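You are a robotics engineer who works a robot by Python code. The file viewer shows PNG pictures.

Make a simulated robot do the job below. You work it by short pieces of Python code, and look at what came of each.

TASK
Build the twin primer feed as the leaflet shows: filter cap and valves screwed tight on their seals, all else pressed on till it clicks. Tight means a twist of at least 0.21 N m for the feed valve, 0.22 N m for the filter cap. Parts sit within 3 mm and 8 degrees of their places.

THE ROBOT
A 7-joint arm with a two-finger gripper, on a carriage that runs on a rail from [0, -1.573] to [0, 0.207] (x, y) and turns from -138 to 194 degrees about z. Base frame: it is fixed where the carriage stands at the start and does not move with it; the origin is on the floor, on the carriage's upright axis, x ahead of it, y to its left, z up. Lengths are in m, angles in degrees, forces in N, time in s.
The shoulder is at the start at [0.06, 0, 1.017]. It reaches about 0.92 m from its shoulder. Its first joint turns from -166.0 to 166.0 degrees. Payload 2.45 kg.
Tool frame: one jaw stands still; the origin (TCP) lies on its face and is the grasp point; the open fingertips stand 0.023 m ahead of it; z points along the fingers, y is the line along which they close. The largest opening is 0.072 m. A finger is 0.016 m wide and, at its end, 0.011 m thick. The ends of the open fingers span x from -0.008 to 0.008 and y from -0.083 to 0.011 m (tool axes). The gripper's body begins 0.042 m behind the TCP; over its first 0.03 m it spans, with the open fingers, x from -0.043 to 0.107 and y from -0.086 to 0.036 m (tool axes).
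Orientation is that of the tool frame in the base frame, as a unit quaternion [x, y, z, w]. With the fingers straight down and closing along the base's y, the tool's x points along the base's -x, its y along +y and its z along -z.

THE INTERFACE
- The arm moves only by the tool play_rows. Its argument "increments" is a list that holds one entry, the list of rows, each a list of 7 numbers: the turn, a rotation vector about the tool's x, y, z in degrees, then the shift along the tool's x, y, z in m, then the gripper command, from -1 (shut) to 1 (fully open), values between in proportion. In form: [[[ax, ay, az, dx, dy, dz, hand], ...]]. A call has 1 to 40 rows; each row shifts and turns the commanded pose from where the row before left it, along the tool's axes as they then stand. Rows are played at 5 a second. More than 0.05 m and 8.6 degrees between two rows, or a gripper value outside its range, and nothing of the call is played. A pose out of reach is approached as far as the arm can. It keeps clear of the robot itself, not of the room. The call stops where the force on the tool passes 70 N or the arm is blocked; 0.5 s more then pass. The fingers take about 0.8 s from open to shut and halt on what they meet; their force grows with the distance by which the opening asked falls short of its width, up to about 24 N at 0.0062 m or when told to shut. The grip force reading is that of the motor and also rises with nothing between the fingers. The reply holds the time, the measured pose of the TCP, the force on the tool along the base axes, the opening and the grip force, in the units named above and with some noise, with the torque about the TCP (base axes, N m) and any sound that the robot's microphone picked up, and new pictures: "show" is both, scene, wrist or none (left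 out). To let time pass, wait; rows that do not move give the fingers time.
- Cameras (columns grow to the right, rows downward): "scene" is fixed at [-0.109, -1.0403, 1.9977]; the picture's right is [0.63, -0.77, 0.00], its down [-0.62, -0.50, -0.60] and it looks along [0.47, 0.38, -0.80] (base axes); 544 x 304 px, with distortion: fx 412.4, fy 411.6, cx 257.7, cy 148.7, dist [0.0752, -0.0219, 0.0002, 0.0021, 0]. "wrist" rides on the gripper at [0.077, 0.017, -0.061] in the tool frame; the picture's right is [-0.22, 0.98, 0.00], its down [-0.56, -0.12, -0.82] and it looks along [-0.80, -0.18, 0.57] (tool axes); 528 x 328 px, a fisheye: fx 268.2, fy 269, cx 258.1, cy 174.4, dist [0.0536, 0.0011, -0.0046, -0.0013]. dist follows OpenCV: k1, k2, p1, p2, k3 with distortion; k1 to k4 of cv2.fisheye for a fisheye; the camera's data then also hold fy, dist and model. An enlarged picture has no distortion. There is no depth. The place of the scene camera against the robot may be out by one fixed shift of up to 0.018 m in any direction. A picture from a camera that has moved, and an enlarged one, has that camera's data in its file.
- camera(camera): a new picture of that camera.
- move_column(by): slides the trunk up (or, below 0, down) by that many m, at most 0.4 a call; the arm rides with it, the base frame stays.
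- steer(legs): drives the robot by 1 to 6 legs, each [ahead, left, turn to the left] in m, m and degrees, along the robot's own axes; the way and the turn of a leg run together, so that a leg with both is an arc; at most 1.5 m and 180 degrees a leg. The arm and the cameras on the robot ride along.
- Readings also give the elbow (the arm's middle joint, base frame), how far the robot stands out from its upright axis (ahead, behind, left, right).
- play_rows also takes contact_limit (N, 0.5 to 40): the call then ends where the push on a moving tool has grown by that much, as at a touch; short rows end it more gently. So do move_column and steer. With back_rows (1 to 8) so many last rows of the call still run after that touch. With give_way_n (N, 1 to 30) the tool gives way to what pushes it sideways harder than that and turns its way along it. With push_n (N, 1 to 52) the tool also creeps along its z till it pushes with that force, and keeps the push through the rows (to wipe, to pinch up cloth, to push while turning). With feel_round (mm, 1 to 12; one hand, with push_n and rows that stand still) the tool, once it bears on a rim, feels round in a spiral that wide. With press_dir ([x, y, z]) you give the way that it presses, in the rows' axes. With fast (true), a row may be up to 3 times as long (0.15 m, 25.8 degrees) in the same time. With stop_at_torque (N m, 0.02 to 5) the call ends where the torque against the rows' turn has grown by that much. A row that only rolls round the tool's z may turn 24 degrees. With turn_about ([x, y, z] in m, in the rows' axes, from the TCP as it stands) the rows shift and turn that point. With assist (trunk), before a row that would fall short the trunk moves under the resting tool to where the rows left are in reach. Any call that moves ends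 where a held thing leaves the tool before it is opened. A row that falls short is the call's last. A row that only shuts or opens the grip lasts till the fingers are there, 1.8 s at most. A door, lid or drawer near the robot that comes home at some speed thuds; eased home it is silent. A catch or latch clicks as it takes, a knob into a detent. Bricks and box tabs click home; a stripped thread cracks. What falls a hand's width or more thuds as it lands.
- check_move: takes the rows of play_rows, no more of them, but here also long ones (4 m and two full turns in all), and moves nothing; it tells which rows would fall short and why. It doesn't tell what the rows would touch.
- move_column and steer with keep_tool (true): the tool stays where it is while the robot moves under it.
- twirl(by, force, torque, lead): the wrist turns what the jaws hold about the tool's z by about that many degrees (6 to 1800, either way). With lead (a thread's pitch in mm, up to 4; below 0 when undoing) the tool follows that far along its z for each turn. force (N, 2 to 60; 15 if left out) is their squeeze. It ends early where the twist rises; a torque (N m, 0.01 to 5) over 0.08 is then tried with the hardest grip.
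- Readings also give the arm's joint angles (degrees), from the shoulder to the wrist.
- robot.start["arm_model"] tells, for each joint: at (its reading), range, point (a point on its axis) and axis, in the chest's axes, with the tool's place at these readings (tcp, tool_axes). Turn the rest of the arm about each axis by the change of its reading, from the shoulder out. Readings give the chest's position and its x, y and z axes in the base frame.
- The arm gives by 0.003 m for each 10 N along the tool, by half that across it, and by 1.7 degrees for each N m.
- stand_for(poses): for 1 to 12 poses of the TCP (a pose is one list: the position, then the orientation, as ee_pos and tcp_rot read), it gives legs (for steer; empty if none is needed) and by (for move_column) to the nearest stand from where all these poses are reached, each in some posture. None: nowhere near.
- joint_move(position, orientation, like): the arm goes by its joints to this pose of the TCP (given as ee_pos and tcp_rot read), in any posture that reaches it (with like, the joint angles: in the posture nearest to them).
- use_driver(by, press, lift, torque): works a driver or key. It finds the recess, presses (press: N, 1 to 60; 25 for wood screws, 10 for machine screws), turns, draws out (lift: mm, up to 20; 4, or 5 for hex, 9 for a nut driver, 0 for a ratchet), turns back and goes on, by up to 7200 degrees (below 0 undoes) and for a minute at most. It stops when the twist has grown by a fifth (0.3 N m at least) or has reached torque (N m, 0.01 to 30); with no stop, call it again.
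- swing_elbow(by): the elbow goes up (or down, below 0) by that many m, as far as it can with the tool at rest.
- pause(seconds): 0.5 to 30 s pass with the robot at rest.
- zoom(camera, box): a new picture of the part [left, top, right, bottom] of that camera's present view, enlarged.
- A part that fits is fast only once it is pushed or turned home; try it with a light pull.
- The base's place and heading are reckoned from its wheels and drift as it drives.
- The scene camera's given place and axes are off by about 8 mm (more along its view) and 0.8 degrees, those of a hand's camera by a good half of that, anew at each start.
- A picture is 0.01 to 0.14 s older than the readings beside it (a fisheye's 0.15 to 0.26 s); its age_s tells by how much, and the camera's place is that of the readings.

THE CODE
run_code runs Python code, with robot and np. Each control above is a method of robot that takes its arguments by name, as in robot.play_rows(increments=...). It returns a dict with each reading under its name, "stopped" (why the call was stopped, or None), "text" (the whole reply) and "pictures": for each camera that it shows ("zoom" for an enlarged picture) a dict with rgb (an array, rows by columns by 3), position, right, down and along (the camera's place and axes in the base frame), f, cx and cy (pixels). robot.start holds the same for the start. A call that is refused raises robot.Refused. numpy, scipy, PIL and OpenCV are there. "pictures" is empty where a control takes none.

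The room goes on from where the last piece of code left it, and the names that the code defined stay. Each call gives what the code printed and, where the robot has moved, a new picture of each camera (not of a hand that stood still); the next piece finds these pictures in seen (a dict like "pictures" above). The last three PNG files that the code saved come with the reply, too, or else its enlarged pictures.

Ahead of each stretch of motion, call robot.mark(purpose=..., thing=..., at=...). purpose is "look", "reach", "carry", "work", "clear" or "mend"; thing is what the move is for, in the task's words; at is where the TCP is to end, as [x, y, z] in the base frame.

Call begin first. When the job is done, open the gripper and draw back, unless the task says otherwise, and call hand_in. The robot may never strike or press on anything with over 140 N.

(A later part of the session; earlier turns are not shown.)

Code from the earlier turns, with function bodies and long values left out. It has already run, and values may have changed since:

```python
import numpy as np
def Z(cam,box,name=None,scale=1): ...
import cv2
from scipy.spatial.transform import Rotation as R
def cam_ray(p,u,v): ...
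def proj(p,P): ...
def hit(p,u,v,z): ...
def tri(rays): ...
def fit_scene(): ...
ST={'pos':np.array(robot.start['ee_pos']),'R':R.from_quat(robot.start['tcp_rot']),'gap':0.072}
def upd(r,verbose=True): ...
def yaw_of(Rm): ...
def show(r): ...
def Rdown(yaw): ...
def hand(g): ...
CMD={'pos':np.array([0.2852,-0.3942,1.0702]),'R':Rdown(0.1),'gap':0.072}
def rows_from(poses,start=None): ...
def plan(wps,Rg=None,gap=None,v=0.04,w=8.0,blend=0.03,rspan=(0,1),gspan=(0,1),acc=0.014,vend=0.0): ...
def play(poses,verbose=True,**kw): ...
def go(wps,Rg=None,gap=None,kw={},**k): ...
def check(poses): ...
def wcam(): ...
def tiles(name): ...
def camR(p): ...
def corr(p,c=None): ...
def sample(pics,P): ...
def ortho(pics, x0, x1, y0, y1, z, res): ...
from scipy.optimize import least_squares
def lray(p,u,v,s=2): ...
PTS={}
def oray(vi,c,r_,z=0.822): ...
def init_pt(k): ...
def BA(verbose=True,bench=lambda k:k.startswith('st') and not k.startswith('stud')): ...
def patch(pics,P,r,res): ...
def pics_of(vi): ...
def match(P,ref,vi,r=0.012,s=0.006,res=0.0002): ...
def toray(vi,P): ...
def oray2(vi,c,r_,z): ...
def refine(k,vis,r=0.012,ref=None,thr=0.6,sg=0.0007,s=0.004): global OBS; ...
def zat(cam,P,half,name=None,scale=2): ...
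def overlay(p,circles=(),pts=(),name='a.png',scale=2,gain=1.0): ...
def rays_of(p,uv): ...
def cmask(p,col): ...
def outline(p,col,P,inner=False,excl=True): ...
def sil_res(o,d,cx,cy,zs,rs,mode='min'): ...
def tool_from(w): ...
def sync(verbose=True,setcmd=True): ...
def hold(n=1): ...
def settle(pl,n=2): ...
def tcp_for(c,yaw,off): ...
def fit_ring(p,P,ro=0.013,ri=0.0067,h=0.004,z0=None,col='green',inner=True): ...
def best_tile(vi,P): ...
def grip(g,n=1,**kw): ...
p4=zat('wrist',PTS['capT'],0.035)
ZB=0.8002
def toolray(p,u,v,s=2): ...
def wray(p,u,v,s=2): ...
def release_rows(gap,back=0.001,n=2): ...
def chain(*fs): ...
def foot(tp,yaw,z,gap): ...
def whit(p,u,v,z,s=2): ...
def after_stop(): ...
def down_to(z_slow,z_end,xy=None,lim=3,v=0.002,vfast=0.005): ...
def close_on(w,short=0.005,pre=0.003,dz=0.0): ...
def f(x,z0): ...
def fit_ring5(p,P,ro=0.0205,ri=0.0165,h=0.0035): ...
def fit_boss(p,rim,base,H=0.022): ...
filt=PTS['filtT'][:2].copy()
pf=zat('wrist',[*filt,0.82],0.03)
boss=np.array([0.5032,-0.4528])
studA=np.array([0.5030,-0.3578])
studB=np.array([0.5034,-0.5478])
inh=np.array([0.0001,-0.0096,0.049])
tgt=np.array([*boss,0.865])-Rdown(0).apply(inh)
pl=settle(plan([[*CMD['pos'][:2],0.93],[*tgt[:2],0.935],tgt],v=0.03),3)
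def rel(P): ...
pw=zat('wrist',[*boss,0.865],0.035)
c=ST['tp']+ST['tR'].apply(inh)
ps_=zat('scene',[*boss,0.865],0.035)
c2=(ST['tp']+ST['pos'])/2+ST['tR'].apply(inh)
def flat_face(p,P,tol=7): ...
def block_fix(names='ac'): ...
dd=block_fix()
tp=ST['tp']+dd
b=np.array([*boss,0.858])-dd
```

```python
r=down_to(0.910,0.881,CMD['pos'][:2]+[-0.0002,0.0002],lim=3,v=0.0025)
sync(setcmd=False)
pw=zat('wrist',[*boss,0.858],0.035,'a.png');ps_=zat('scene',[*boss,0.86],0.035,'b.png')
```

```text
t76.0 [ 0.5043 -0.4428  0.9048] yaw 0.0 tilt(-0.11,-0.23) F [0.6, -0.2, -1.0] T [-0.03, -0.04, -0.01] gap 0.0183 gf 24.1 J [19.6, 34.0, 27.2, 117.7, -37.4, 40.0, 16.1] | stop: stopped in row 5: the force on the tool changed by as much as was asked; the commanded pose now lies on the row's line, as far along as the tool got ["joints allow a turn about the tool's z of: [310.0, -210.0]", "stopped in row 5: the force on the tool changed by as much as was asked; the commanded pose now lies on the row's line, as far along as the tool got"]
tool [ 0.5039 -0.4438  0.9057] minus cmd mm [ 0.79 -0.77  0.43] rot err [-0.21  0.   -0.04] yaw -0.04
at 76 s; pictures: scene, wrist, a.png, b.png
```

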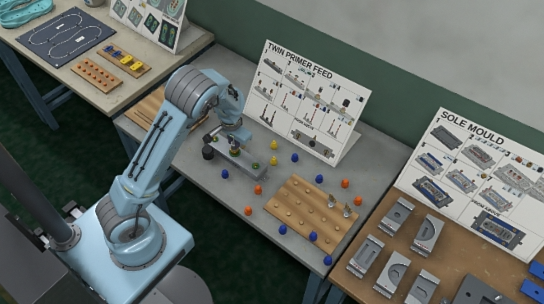

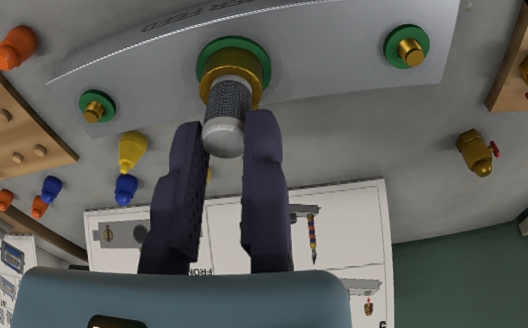

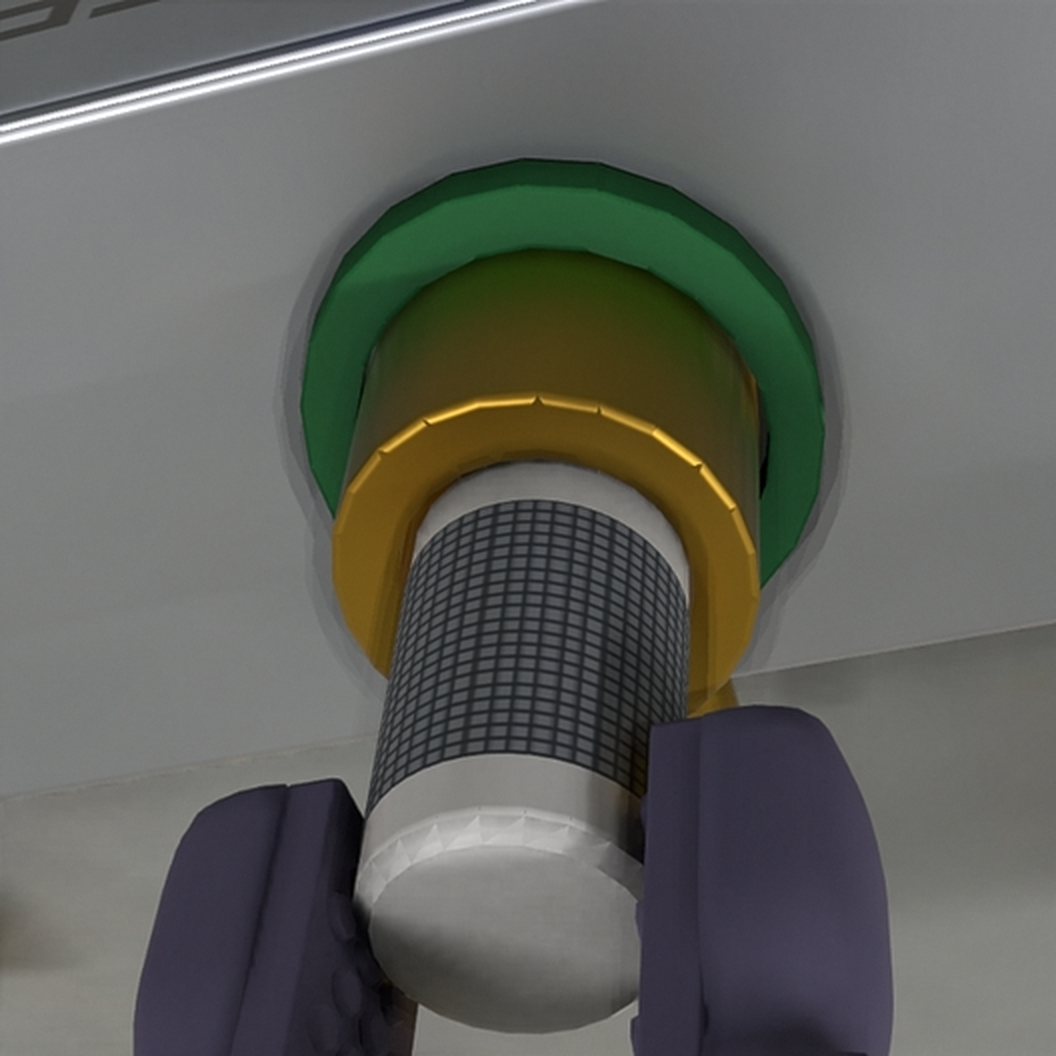

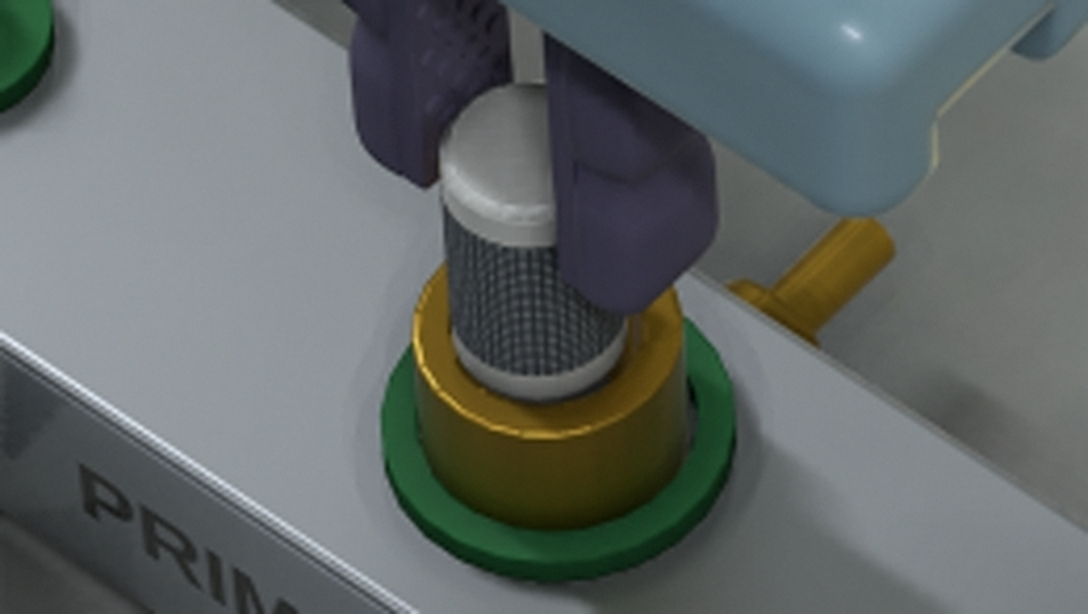

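```python
robot.mark(purpose='work',thing='filter',at=[0.5045,-0.4435,0.884])
r=play([(CMD['pos']+[0.0007,-0.0005,0.0002],CMD['R'],CMD['gap'])],verbose=False)
r=play(hold(5),push_n=15,feel_round=2)
sync(setcmd=False)
pw=zat('wrist',[*boss,0.858],0.035,'a.png');ps_=zat('scene',[*boss,0.86],0.035,'b.png')
```

```text
t94.6 [ 0.5019 -0.4444  0.8839] yaw -0.5 tilt(0.69,-0.58) F [-0.6, -0.2, 0.6] T [0.02, -0.02, 0.0] gap 0.0183 gf 23.5 J [16.1, 35.5, 22.7, 118.8, -36.8, 35.0, 18.9] | stop: stopped in row 5: it sank and bears again, or is held from two sides; the commanded pose is now the measured one ['mean force: [1.95, -1.25, 7.28]', "joints allow a turn about the tool's z of: [310.0, -210.0]", 'the tool went since the first touch: [-0.0008, -0.0006, -0.0006]', 'stopped in row 5: it sank and bears again, or is held from two sides; the commanded pose is now the measured one']
tool [ 0.5026 -0.4433  0.8843] minus cmd mm [ -1.15   0.15 -21.08] rot err [-0.65 -0.71 -0.64] yaw -0.64
at 95 s; pictures: scene, wrist, a.png, b.png
```

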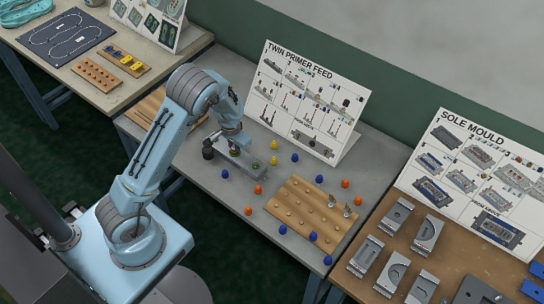

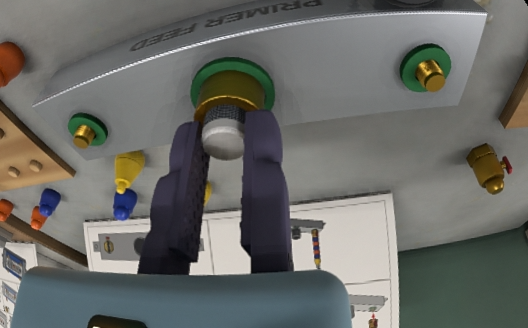

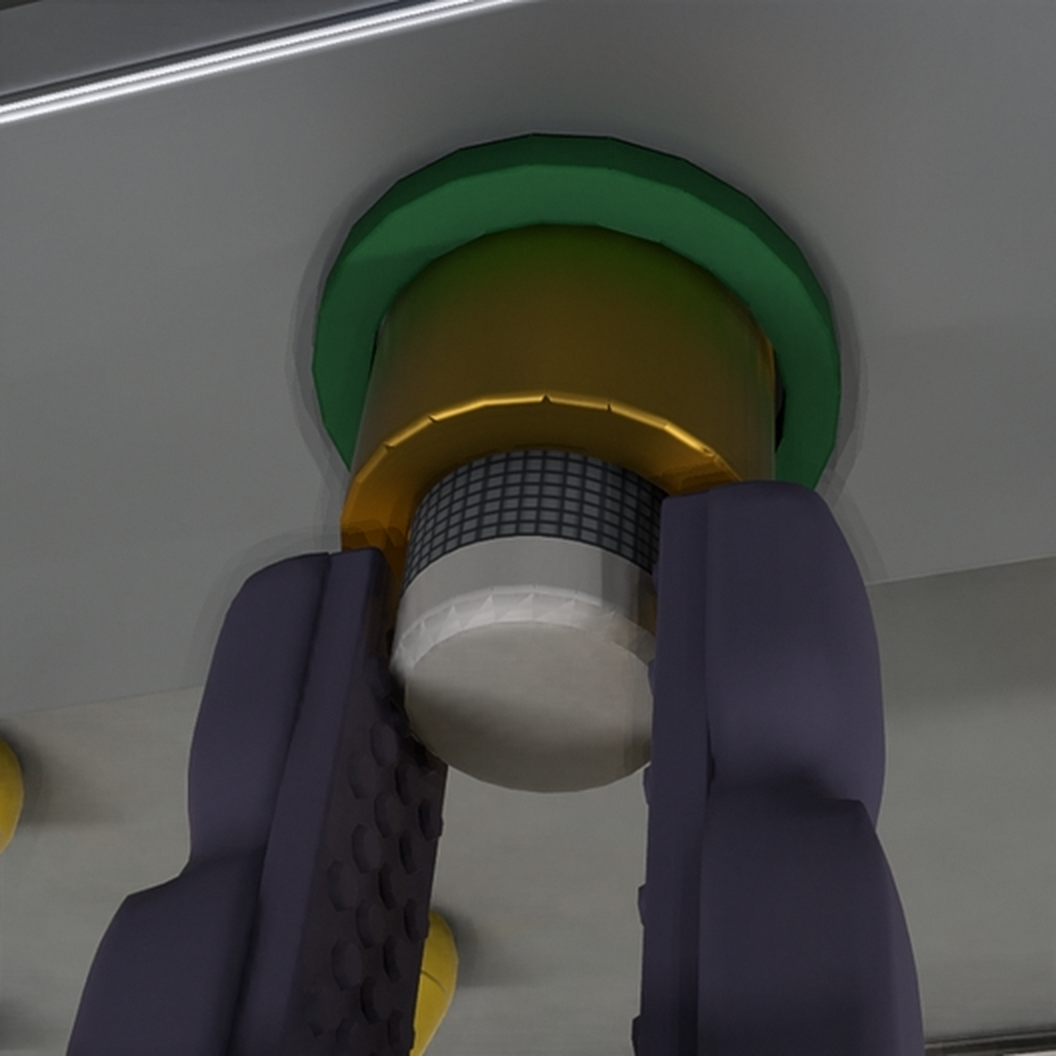

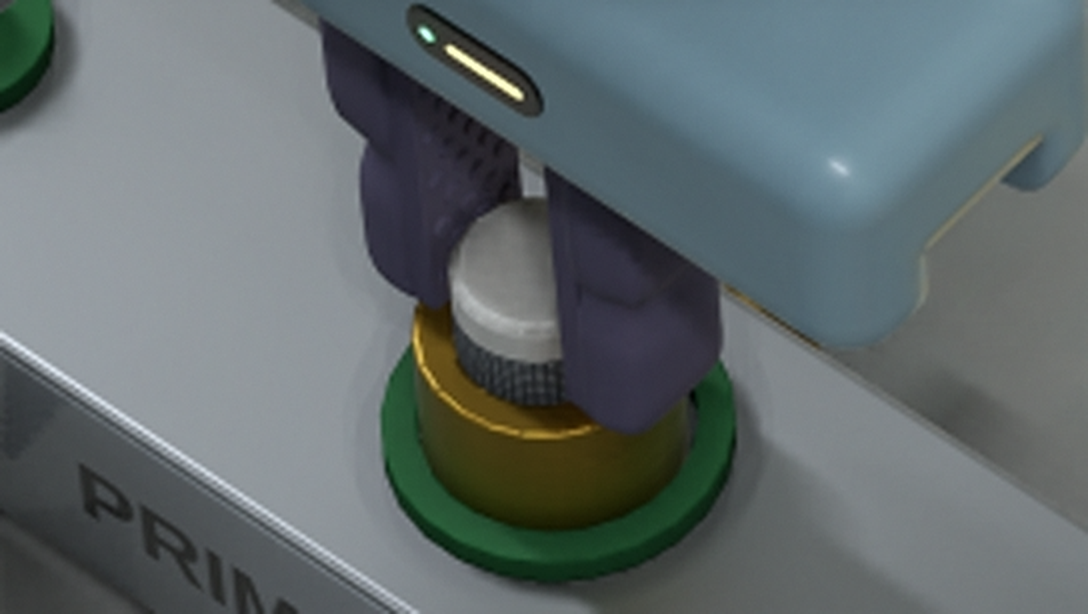

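```python
def resync():
    p,Rm=tool_from(wcam());CMD['pos']=(p+ST['pos'])/2;CMD['R']=R.concatenate([Rm,ST['R']]).mean()
resync();z0=CMD['pos'][2]
r=play(plan([CMD['pos']-[0,0,0.012]],v=0.002,acc=0.002,vend=1),contact_limit=24)
if r['stopped']: after_stop()
print(CMD['pos'])
r=play(settle(plan([CMD['pos']+[0,0,0.0015]],v=0.002,acc=0.002),2))
ps_=zat('scene',[*boss,0.86],0.035,'b.png')
```

```text
t96.5 [ 0.5031 -0.4442  0.8817] yaw -0.5 tilt(0.69,-0.58) F [0.0, -0.3, 3.0] T [-0.03, 0.03, 0.01] gap 0.0183 gf 23.5 J [15.8, 35.8, 22.3, 118.8, -36.8, 34.7, 19.0] | stop: stopped in row 6: the force on the tool changed by as much as was asked; the commanded pose now lies on the row's line, as far along as the tool got ["joints allow a turn about the tool's z of: [310.0, -210.0]", "stopped in row 6: the force on the tool changed by as much as was asked; the commanded pose now lies on the row's line, as far along as the tool got"]
[ 0.5023 -0.4439  0.8817]
t97.2 [ 0.5038 -0.4431  0.8827] yaw -0.5 tilt(0.69,-0.58) F [0.5, 0.1, 0.1] T [0.02, -0.01, 0.0] gap 0.0183 gf 24.0 J [15.9, 35.7, 22.4, 118.8, -36.7, 34.8, 18.9] | stop: None ['mean force: [0.06, 0.1, -0.29]', "joints allow a turn about the tool's z of: [310.0, -210.0]"]
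at 97 s; pictures: scene, wrist, b.png
```

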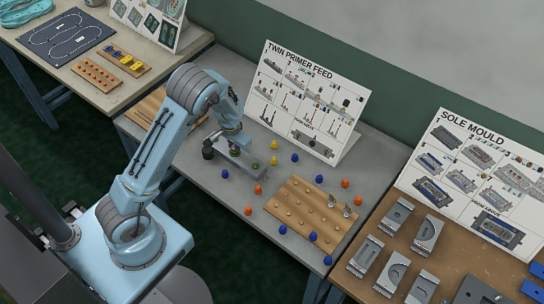

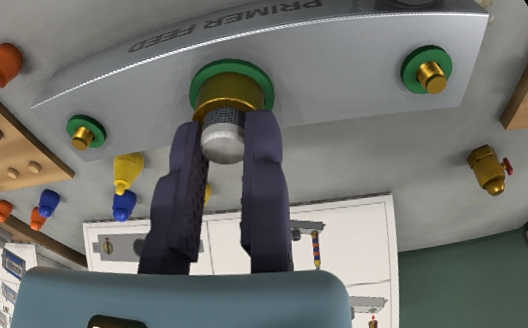

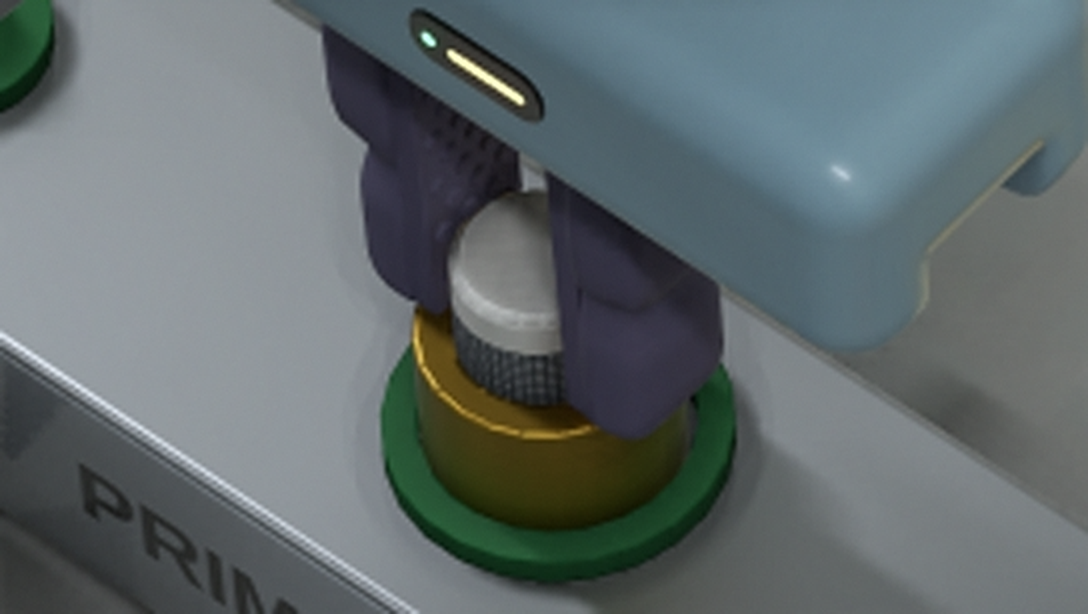

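```python
r=play([(CMD['pos']-[0,0,0.0011],CMD['R'],CMD['gap'])],verbose=False)
robot.mark(purpose='clear',thing='filter',at=[*CMD['pos'][:2],0.91])
r=play(release_rows(0.030),verbose=False)
cap=PTS['capT'][:2].copy();t5=tcp_for([*cap,0.885],0,0.0205+0.002)
robot.mark(purpose='reach',thing='filter cap',at=[*t5[:2],0.838])
pl=settle(plan([CMD['pos']+[0,0,0.04],[t5[0],t5[1],0.92],t5],Rdown(0),0.054,rspan=(0.2,0.9),gspan=(0.15,0.7),v=0.03),3)
r=play(pl);sync(setcmd=False)
v=tiles('over_cap')
pw=zat('wrist',[*cap,0.825],0.04)
c=rel([*cap,0.8393])
overlay(pw,[(*c,0.0175),(*c[:2],c[2]-0.039,0.0205),(*c[:2],c[2]-0.004,0.0205)],name='a.png',gain=1.8)
ps_=zat('scene',[*boss,0.86],0.035);overlay(ps_,[(*boss,0.870,0.010),(*boss,0.858,0.0153)],name='b.png')
print(flat_face(pw,c,5))
```

```text
t100.7 [ 0.4507 -0.3473  0.8871] yaw -0.0 tilt(0.00,0.00) F [-1.4, 0.4, 0.4] T [0.0, 0.03, 0.01] gap 0.0539 gf 0.1 J [2.6, 32.2, 21.8, 126.0, -34.3, 30.2, 32.9] | stop: None ['mean force: [-0.09, 0.05, -0.07]', "joints allow a turn about the tool's z of: [300.0, -230.0]"]
tool [ 0.4507 -0.3474  0.8849] minus cmd mm [ 0.68  1.89 -0.05] rot err [-0.01 -0.11 -0.02] yaw -0.02
(array([ 0.4521, -0.3618,  0.8382]), np.float64(0.02566641236737413), np.float64(0.003997566911178103))
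at 101 s; pictures: scene, wrist, a.png, b.png
```

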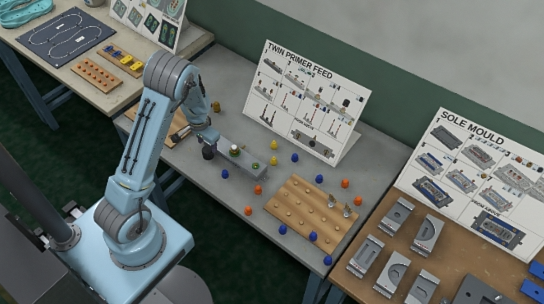

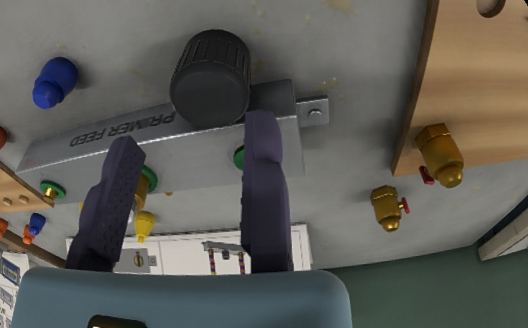

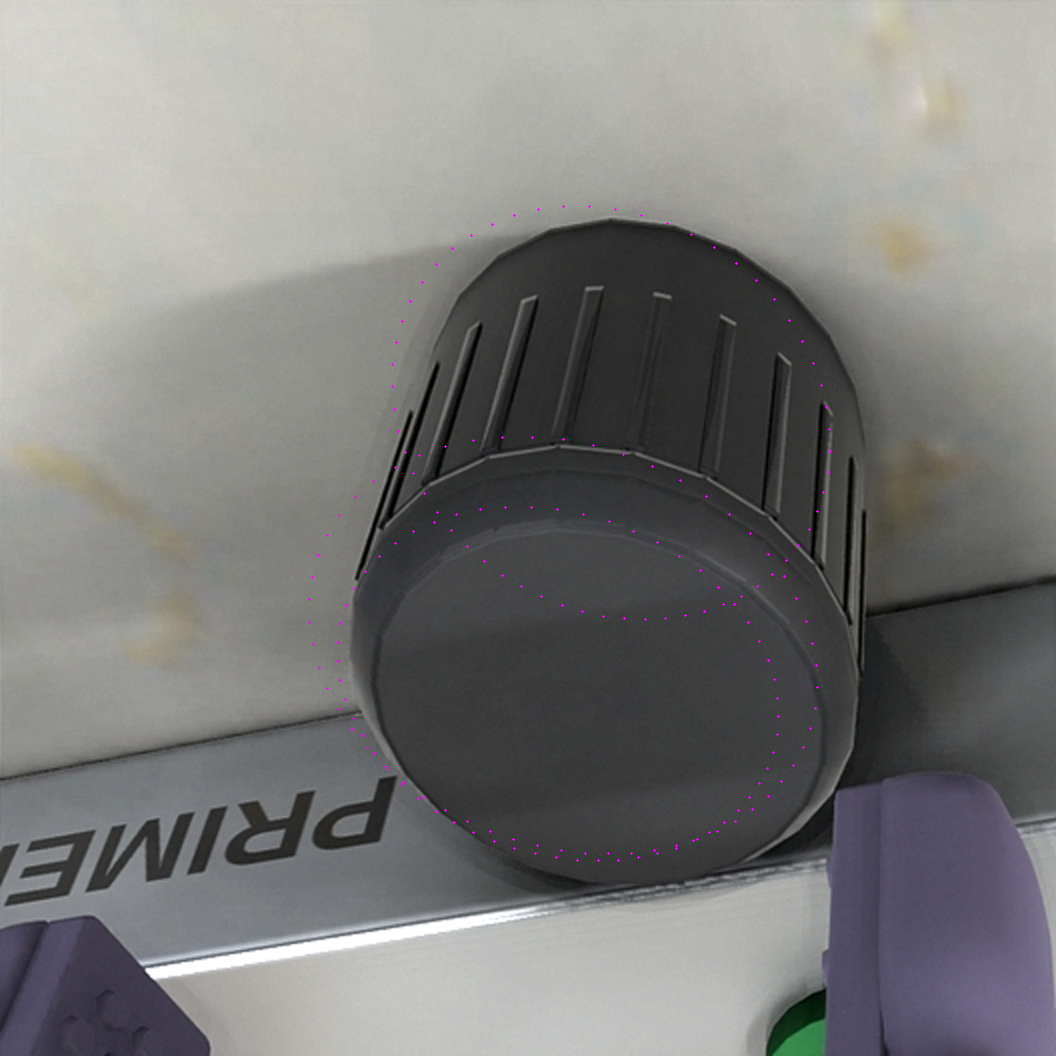

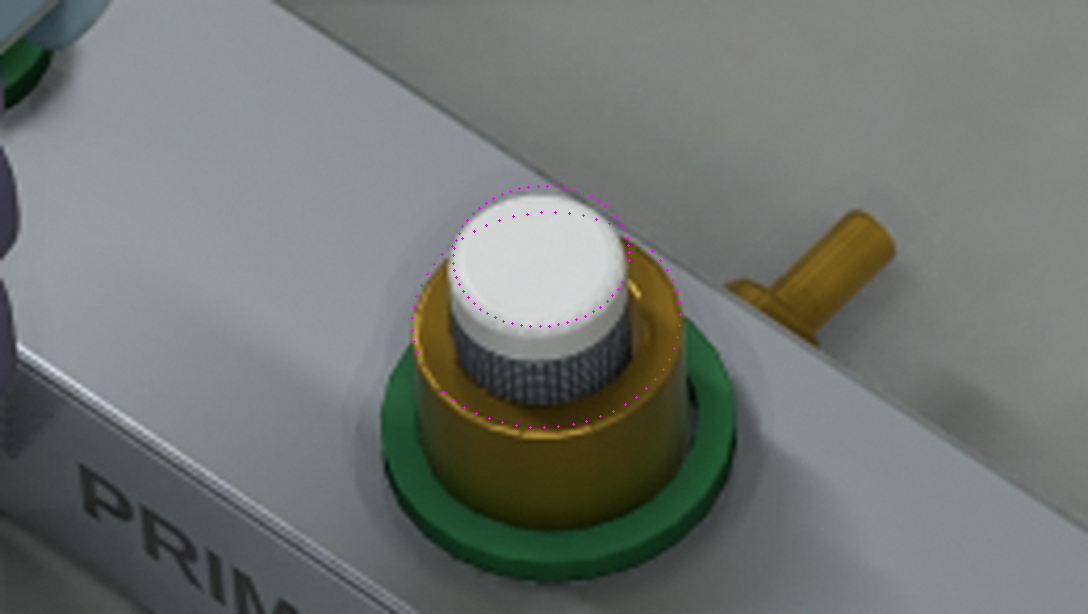

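```python
def px(l): return (np.array(l,float)+.5)/2-.5
top=[(372,680),(400,590),(470,535),(560,520),(660,540),(750,590),(815,670),(825,730),(790,830),(700,878),(600,878),(480,838),(400,760)]
bot=[(455,300),(495,258),(550,230),(612,219),(675,226),(735,250),(790,292),(828,335),(855,395)]
sh=[(385,527),(430,485),(490,456),(560,446),(635,453),(710,477),(775,517),(822,568),(850,625)]
o,a=rays_of(pw,px(top));_,b=rays_of(pw,px(bot));_,c_=rays_of(pw,px(sh))
A=np.array
for z in (0.799,0.800):
    f=lambda x:np.r_[sil_res(o,a,x[0],x[1],A([z+x[2]]),A([x[3]])),sil_res(o,b,x[0],x[1],A([z]),A([x[4]])),sil_res(o,c_,x[0],x[1],A([z+x[5]]),A([x[4]]))]
    s=least_squares(f,[*cap,0.04,0.0175,0.0205,0.035],x_scale=0.001);print(z,s.x,np.std(s.fun))
print(tri([wray(p4,467,490),wray(pw,598,700)]))
ps_=zat('scene',[*cap,0.82],0.04);overlay(ps_,[(*s.x[:2],0.84,0.0175),(*s.x[:2],0.80,0.0205)],name='b.png',gain=1.6)
```

```text
0.799 [ 0.4521 -0.3691  0.0399  0.0182  0.0207  0.0342] 0.0001721363680808287
0.8 [ 0.4516 -0.3688  0.0396  0.0181  0.0206  0.0339] 0.00017093888069019724
(array([ 0.4505, -0.3699,  0.837 ]), [np.float64(0.0007671407627295933), np.float64(0.0007671407627297207)])
at 101 s; pictures: b.png
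```

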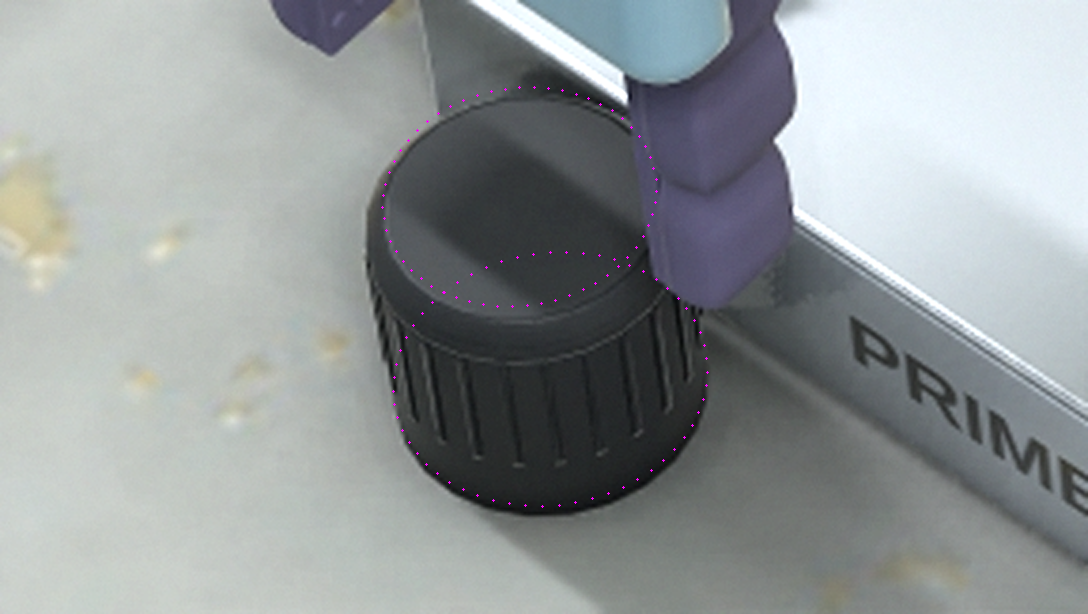

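```python
xy=CMD['pos'][:2]+[0.0006,0.0013]
r=go([[*xy,0.868],[*xy,0.836]],v=0.014,acc=0.005)
r=close_on(0.041,short=0.009);sync(setcmd=False)
pf=zat('wrist',[0.4516,-0.367,0.82],0.04)
c=ST['tp']+ST['tR'].apply([0,-0.0203,0])
overlay(pf,[(*c[:2],0.8397,0.0182),(*c[:2],ZB,0.0207)],name='a.png',gain=1.8)
```

```text
t102.4 [ 0.4522 -0.348   0.8357] yaw -0.0 tilt(0.11,0.00) F [-0.3, -0.4, -0.1] T [-0.01, -0.01, -0.03] gap 0.0539 gf 0.0 J [-2.5, 38.4, 15.6, 126.3, -36.4, 21.7, 39.0] | stop: None ["joints allow a turn about the tool's z of: [300.0, -240.0]"]
t103.5 [ 0.4522 -0.348   0.8356] yaw -0.0 tilt(0.11,0.00) F [-0.6, -0.1, -0.1] T [-0.01, 0.01, -0.03] gap 0.0391 gf 23.8 J [-2.5, 38.4, 15.5, 126.3, -36.4, 21.7, 39.0] | stop: None ['mean force: [0.08, -0.1, -0.05]', "joints allow a turn about the tool's z of: [300.0, -240.0]"]
tool [ 0.4521 -0.347   0.8341] minus cmd mm [ 1.48  1.03 -1.94] rot err [ 0.01 -0.2  -0.01] yaw -0.01
at 104 s; pictures: scene, wrist, a.png
```

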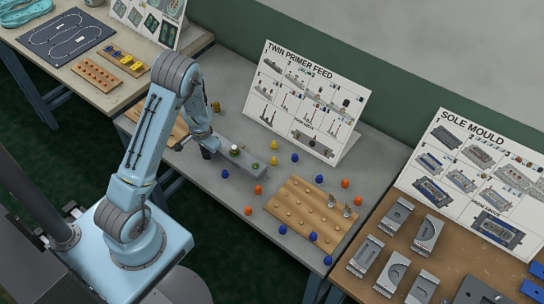

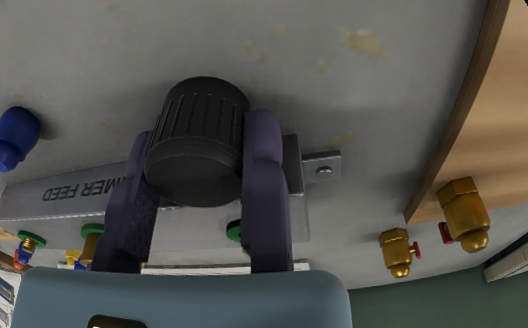

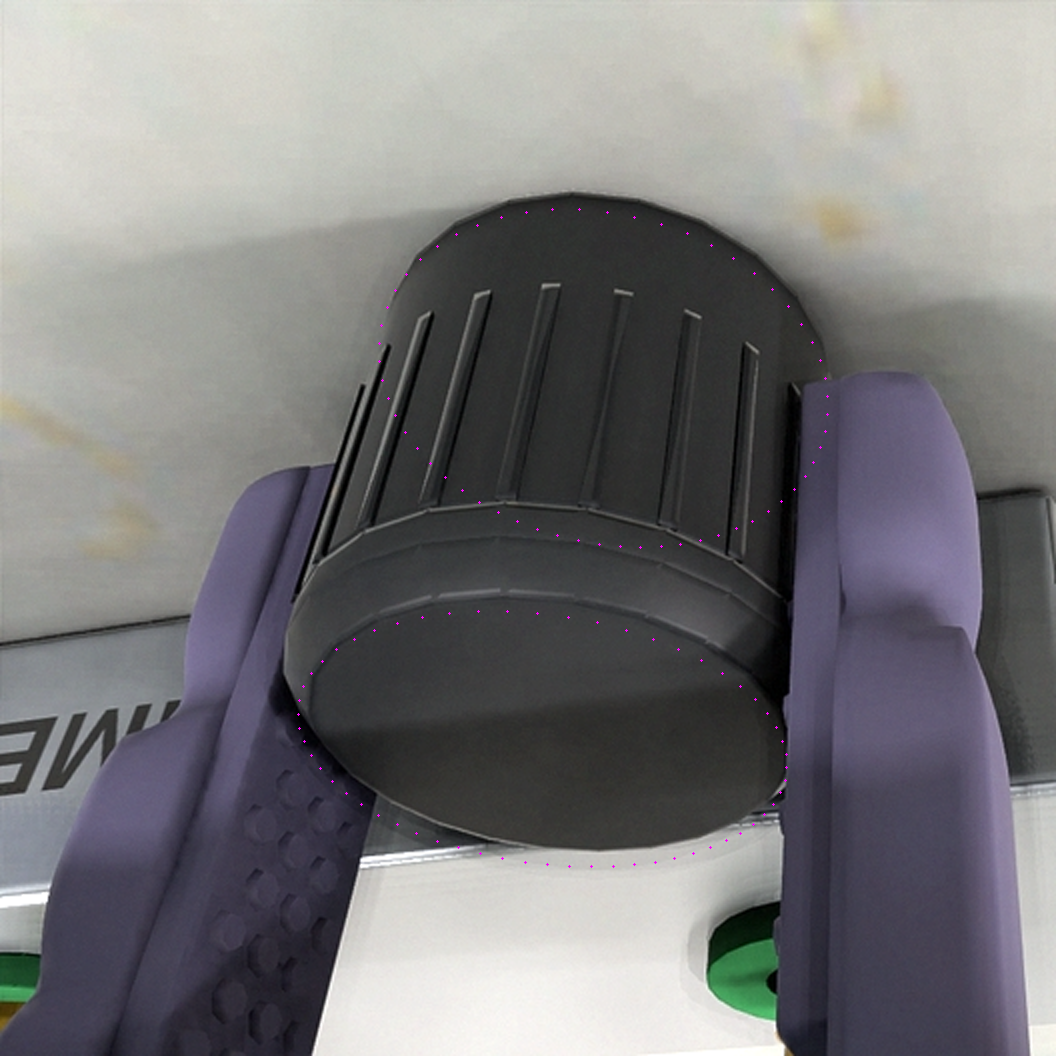

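```python
CMD['pos']=CMD['pos']+[0.0008,0.0005,-0.0003]
inh=np.array([0.0006,-0.0200,0.0350]);YW=150
tgt=np.array([*boss,0.875])-Rdown(YW).apply(inh)
robot.mark(purpose='carry',thing='filter cap',at=[*tgt[:2],0.88])
pl=chain(lambda:plan([[CMD['pos'][0]-0.002,CMD['pos'][1],0.88]],v=0.014,acc=0.005,vend=1),lambda:settle(plan([[*CMD['pos'][:2],0.925],[*tgt[:2],0.925],tgt],Rdown(YW),v=0.012,acc=0.012,w=8.4),3))
print(len(pl),check(pl))
r=play(pl);sync(setcmd=False)
pw=zat('wrist',[*boss,0.865],0.045)
c=ST['tp']+ST['tR'].apply(inh);b=rel([*boss,0.858]);print(c,b)
overlay(pw,[(*c,0.0206),(*b,0.0153),(*b[:2],b[2]-0.0185,0.0153)],name='a.png',gain=1.3)
ps_=zat('scene',[*boss,0.87],0.04);c2=(ST['tp']+ST['pos'])/2+ST['tR'].apply(inh);print(c2)
overlay(ps_,[(*c2,0.0206),(*boss,0.858,0.0153)],name='b.png',gain=1.3)
```

```text
26 every row is in reach
t108.8 [ 0.4918 -0.4713  0.9099] yaw 149.7 tilt(0.00,-0.00) F [-0.1, -0.3, -0.5] T [-0.04, 0.0, 0.02] gap 0.0391 gf 23.0 J [42.6, 42.9, 55.2, 119.7, -65.5, 53.1, -118.4] | stop: None ['mean force: [-0.03, 0.28, -0.15]', "joints allow a turn about the tool's z of: [360.0, -60.0]"]
tool [ 0.4934 -0.4706  0.9093] minus cmd mm [ 0.69 -0.78 -0.68] rot err [ 0.14 -0.01 -0.27] yaw 149.73
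[ 0.504  -0.4535  0.8744] [ 0.504  -0.4525  0.8577]
[ 0.5032 -0.4539  0.8747]
at 109 s; pictures: scene, wrist, a.png, b.png
```

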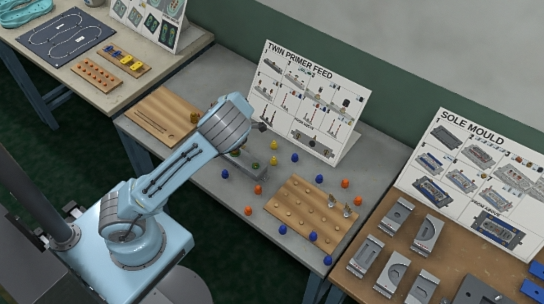

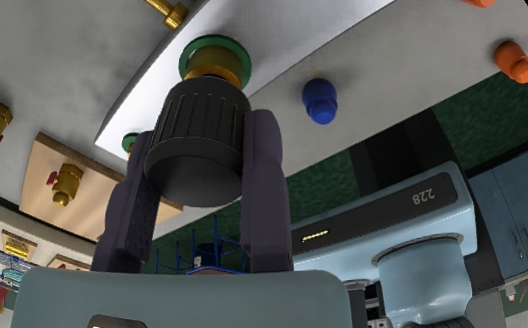

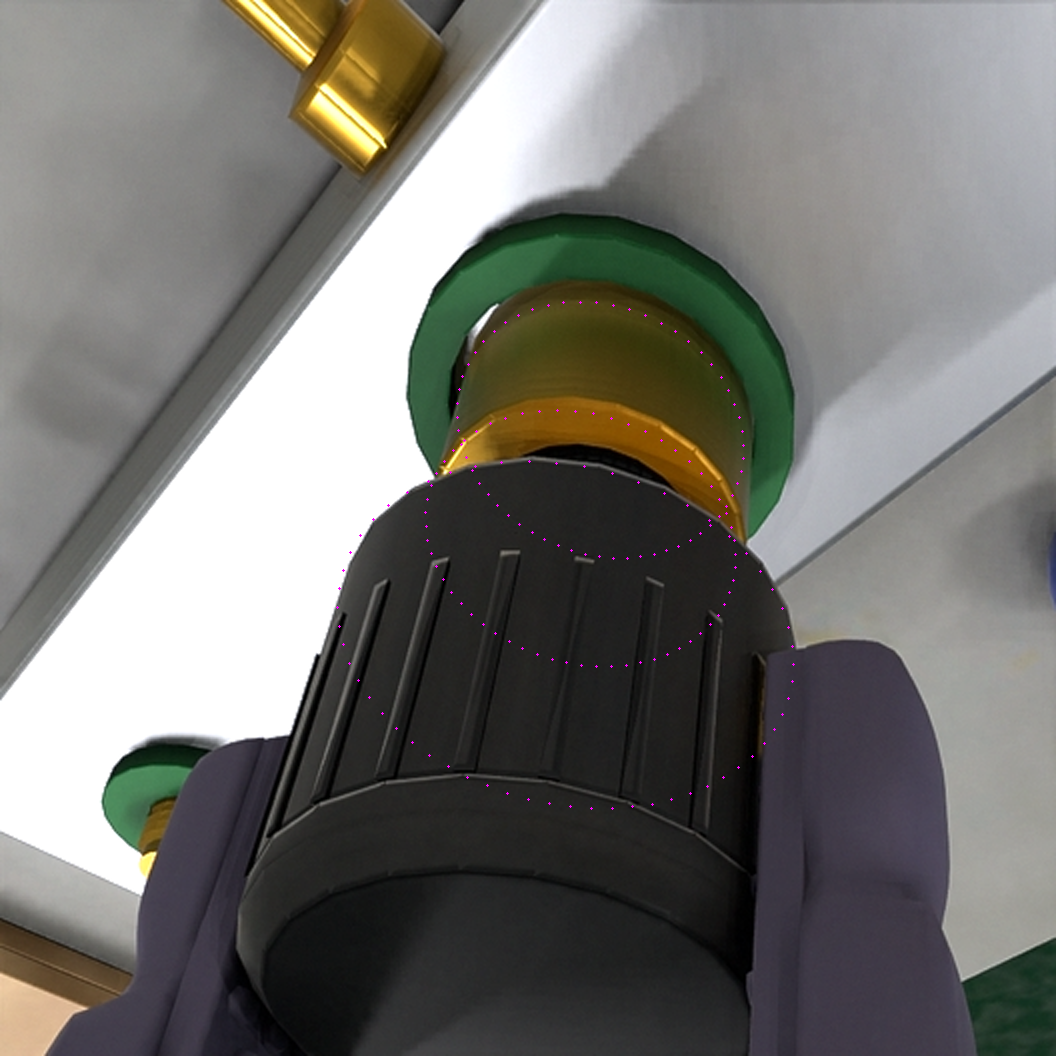

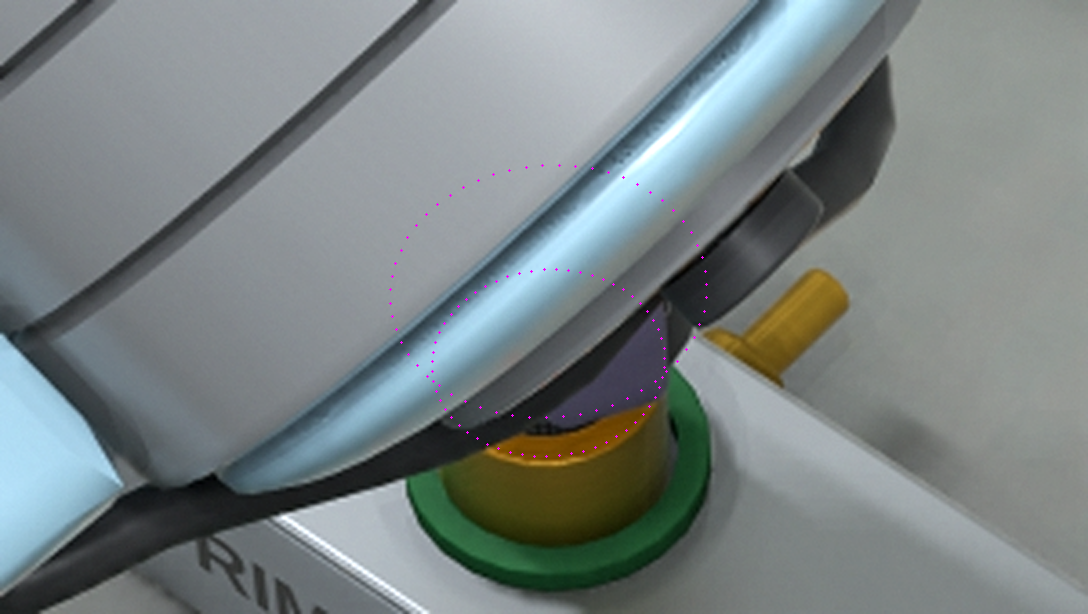

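```python
boss=np.array([0.5042,-0.4529]);studA=np.array([0.5040,-0.3579]);studB=np.array([0.5043,-0.5479])
r=down_to(0.897,0.872,CMD['pos'][:2]+[0.0011,0.0005],lim=4,v=0.0025)
sync(setcmd=False)
pw=zat('wrist',[*boss,0.85],0.045)
c=ST['tp']+ST['tR'].apply(inh);b=rel([*boss,0.858]);print(c,b)
overlay(pw,[(*c,0.0206),(*b[:2],b[2]-0.0185,0.0153)],name='a.png',gain=1.3)
ps_=zat('scene',[*boss,0.86],0.04,'b.png')
```

```text
t111.6 [ 0.4924 -0.4689  0.8815] yaw 149.7 tilt(0.00,-0.00) F [-1.5, 0.7, 0.6] T [0.01, -0.01, -0.02] gap 0.0391 gf 23.1 J [40.1, 45.4, 51.6, 120.5, -68.7, 49.5, -113.9] | stop: stopped in row 11: the force on the tool changed by as much as was asked; the commanded pose now lies on the row's line, as far along as the tool got ["joints allow a turn about the tool's z of: [360.0, -60.0]", "stopped in row 11: the force on the tool changed by as much as was asked; the commanded pose now lies on the row's line, as far along as the tool got"]
tool [ 0.492  -0.4694  0.8795] minus cmd mm [-1.75 -0.06 -1.01] rot err [ 0.12  0.07 -0.31] yaw 149.69
[ 0.5026 -0.4523  0.8445] [ 0.504  -0.4531  0.857 ]
at 112 s; pictures: scene, wrist, a.png, b.png
```

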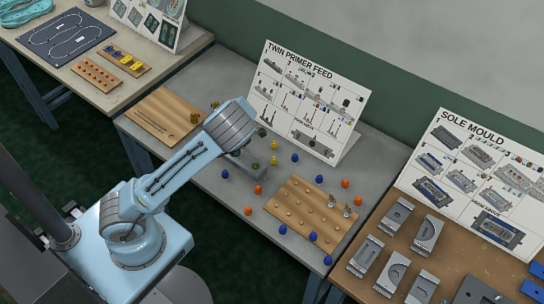

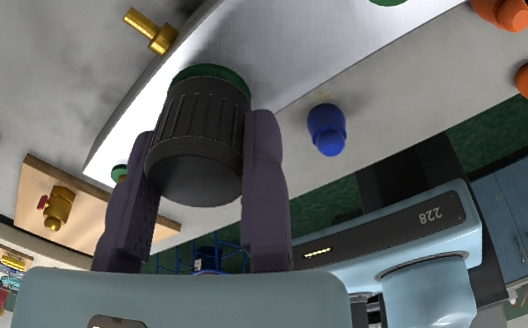

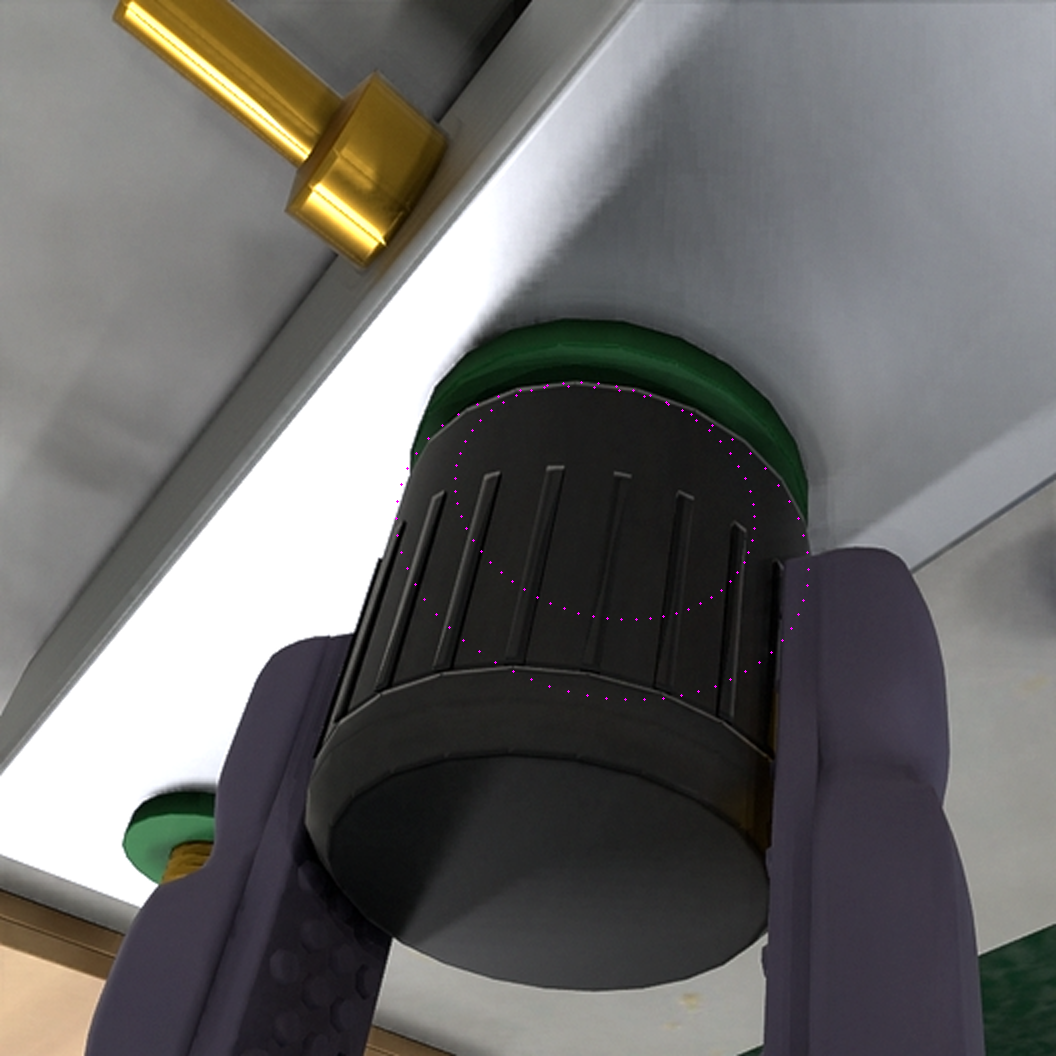

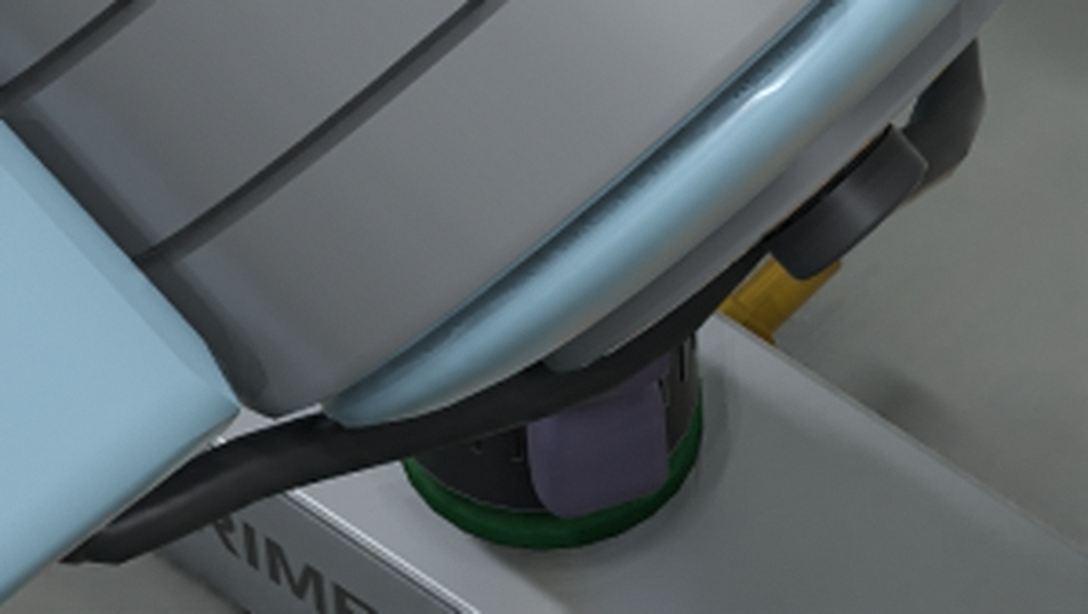

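```python
def turn(deg,about,step=12,push=4,torque=0.15,dz=0.0,**kw):
    n=int(np.ceil(abs(deg)/step));rows=[[0,0,deg/n,0,0,dz/n,hand(CMD['gap'])]]*n
    k=dict(turn_about=[float(a) for a in about],stop_at_torque=torque,**kw)
    if push: k['push_n']=push
    r=robot.play_rows(increments=[rows],**k);upd(r);resync();return r
robot.mark(purpose='work',thing='filter cap',at=[*boss,0.875])
print('before',CMD['pos'],CMD['pos']+CMD['R'].apply(inh))
r=turn(360,[0.0006,-0.020,0.0],step=12,push=4,torque=0.15)
print('after',CMD['pos'],CMD['pos']+CMD['R'].apply(inh))
pw=zat('wrist',[*boss,0.85],0.045,'a.png');ps_=zat('scene',[*boss,0.86],0.04,'b.png')
```

```text
before [ 0.4938 -0.4693  0.8805] [ 0.5043 -0.4523  0.8455]
Traceback (most recent call last):
  File "code57", line 8, in <module>
    r=turn(360,[0.0006,-0.020,0.0],step=12,push=4,torque=0.15)
  File "code57", line 5, in turn
    r=robot.play_rows(increments=[rows],**k);upd(r);resync();return r
Refused: row 1 steps farther than a row can; nothing moved
at 112 s; pictures: scene, wrist
```

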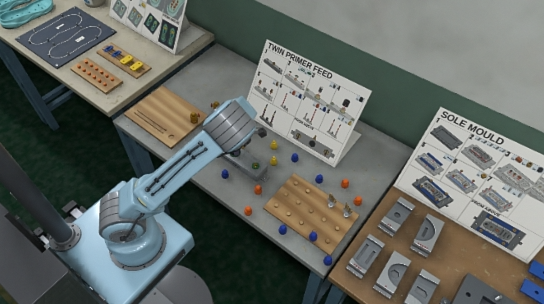

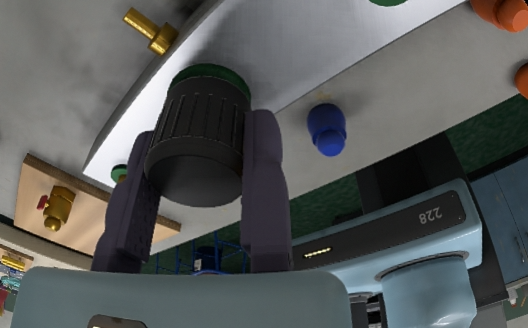

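```python
r=turn(340,[0.0006,-0.020,0.0],step=8.5,push=4,torque=0.15)
print('after',CMD['pos'],CMD['pos']+CMD['R'].apply(inh))
pw=zat('wrist',[*boss,0.85],0.045,'a.png');ps_=zat('scene',[*boss,0.86],0.04,'b.png')
```

```text
t122.0 [ 0.4997 -0.4729  0.8801] yaw 170.0 tilt(-0.10,0.12) F [-2.8, 0.7, 2.8] T [0.02, 0.04, 0.12] gap 0.0391 gf 22.6 J [-20.9, 38.2, -31.2, 119.0, 26.7, 37.8, 143.8] | stop: None ["joints allow a turn about the tool's z of: [120.0, -360.0]"]
after [ 0.5001 -0.4726  0.8801] [ 0.5041 -0.453   0.8451]
at 122 s; pictures: scene, wrist, a.png, b.png
```

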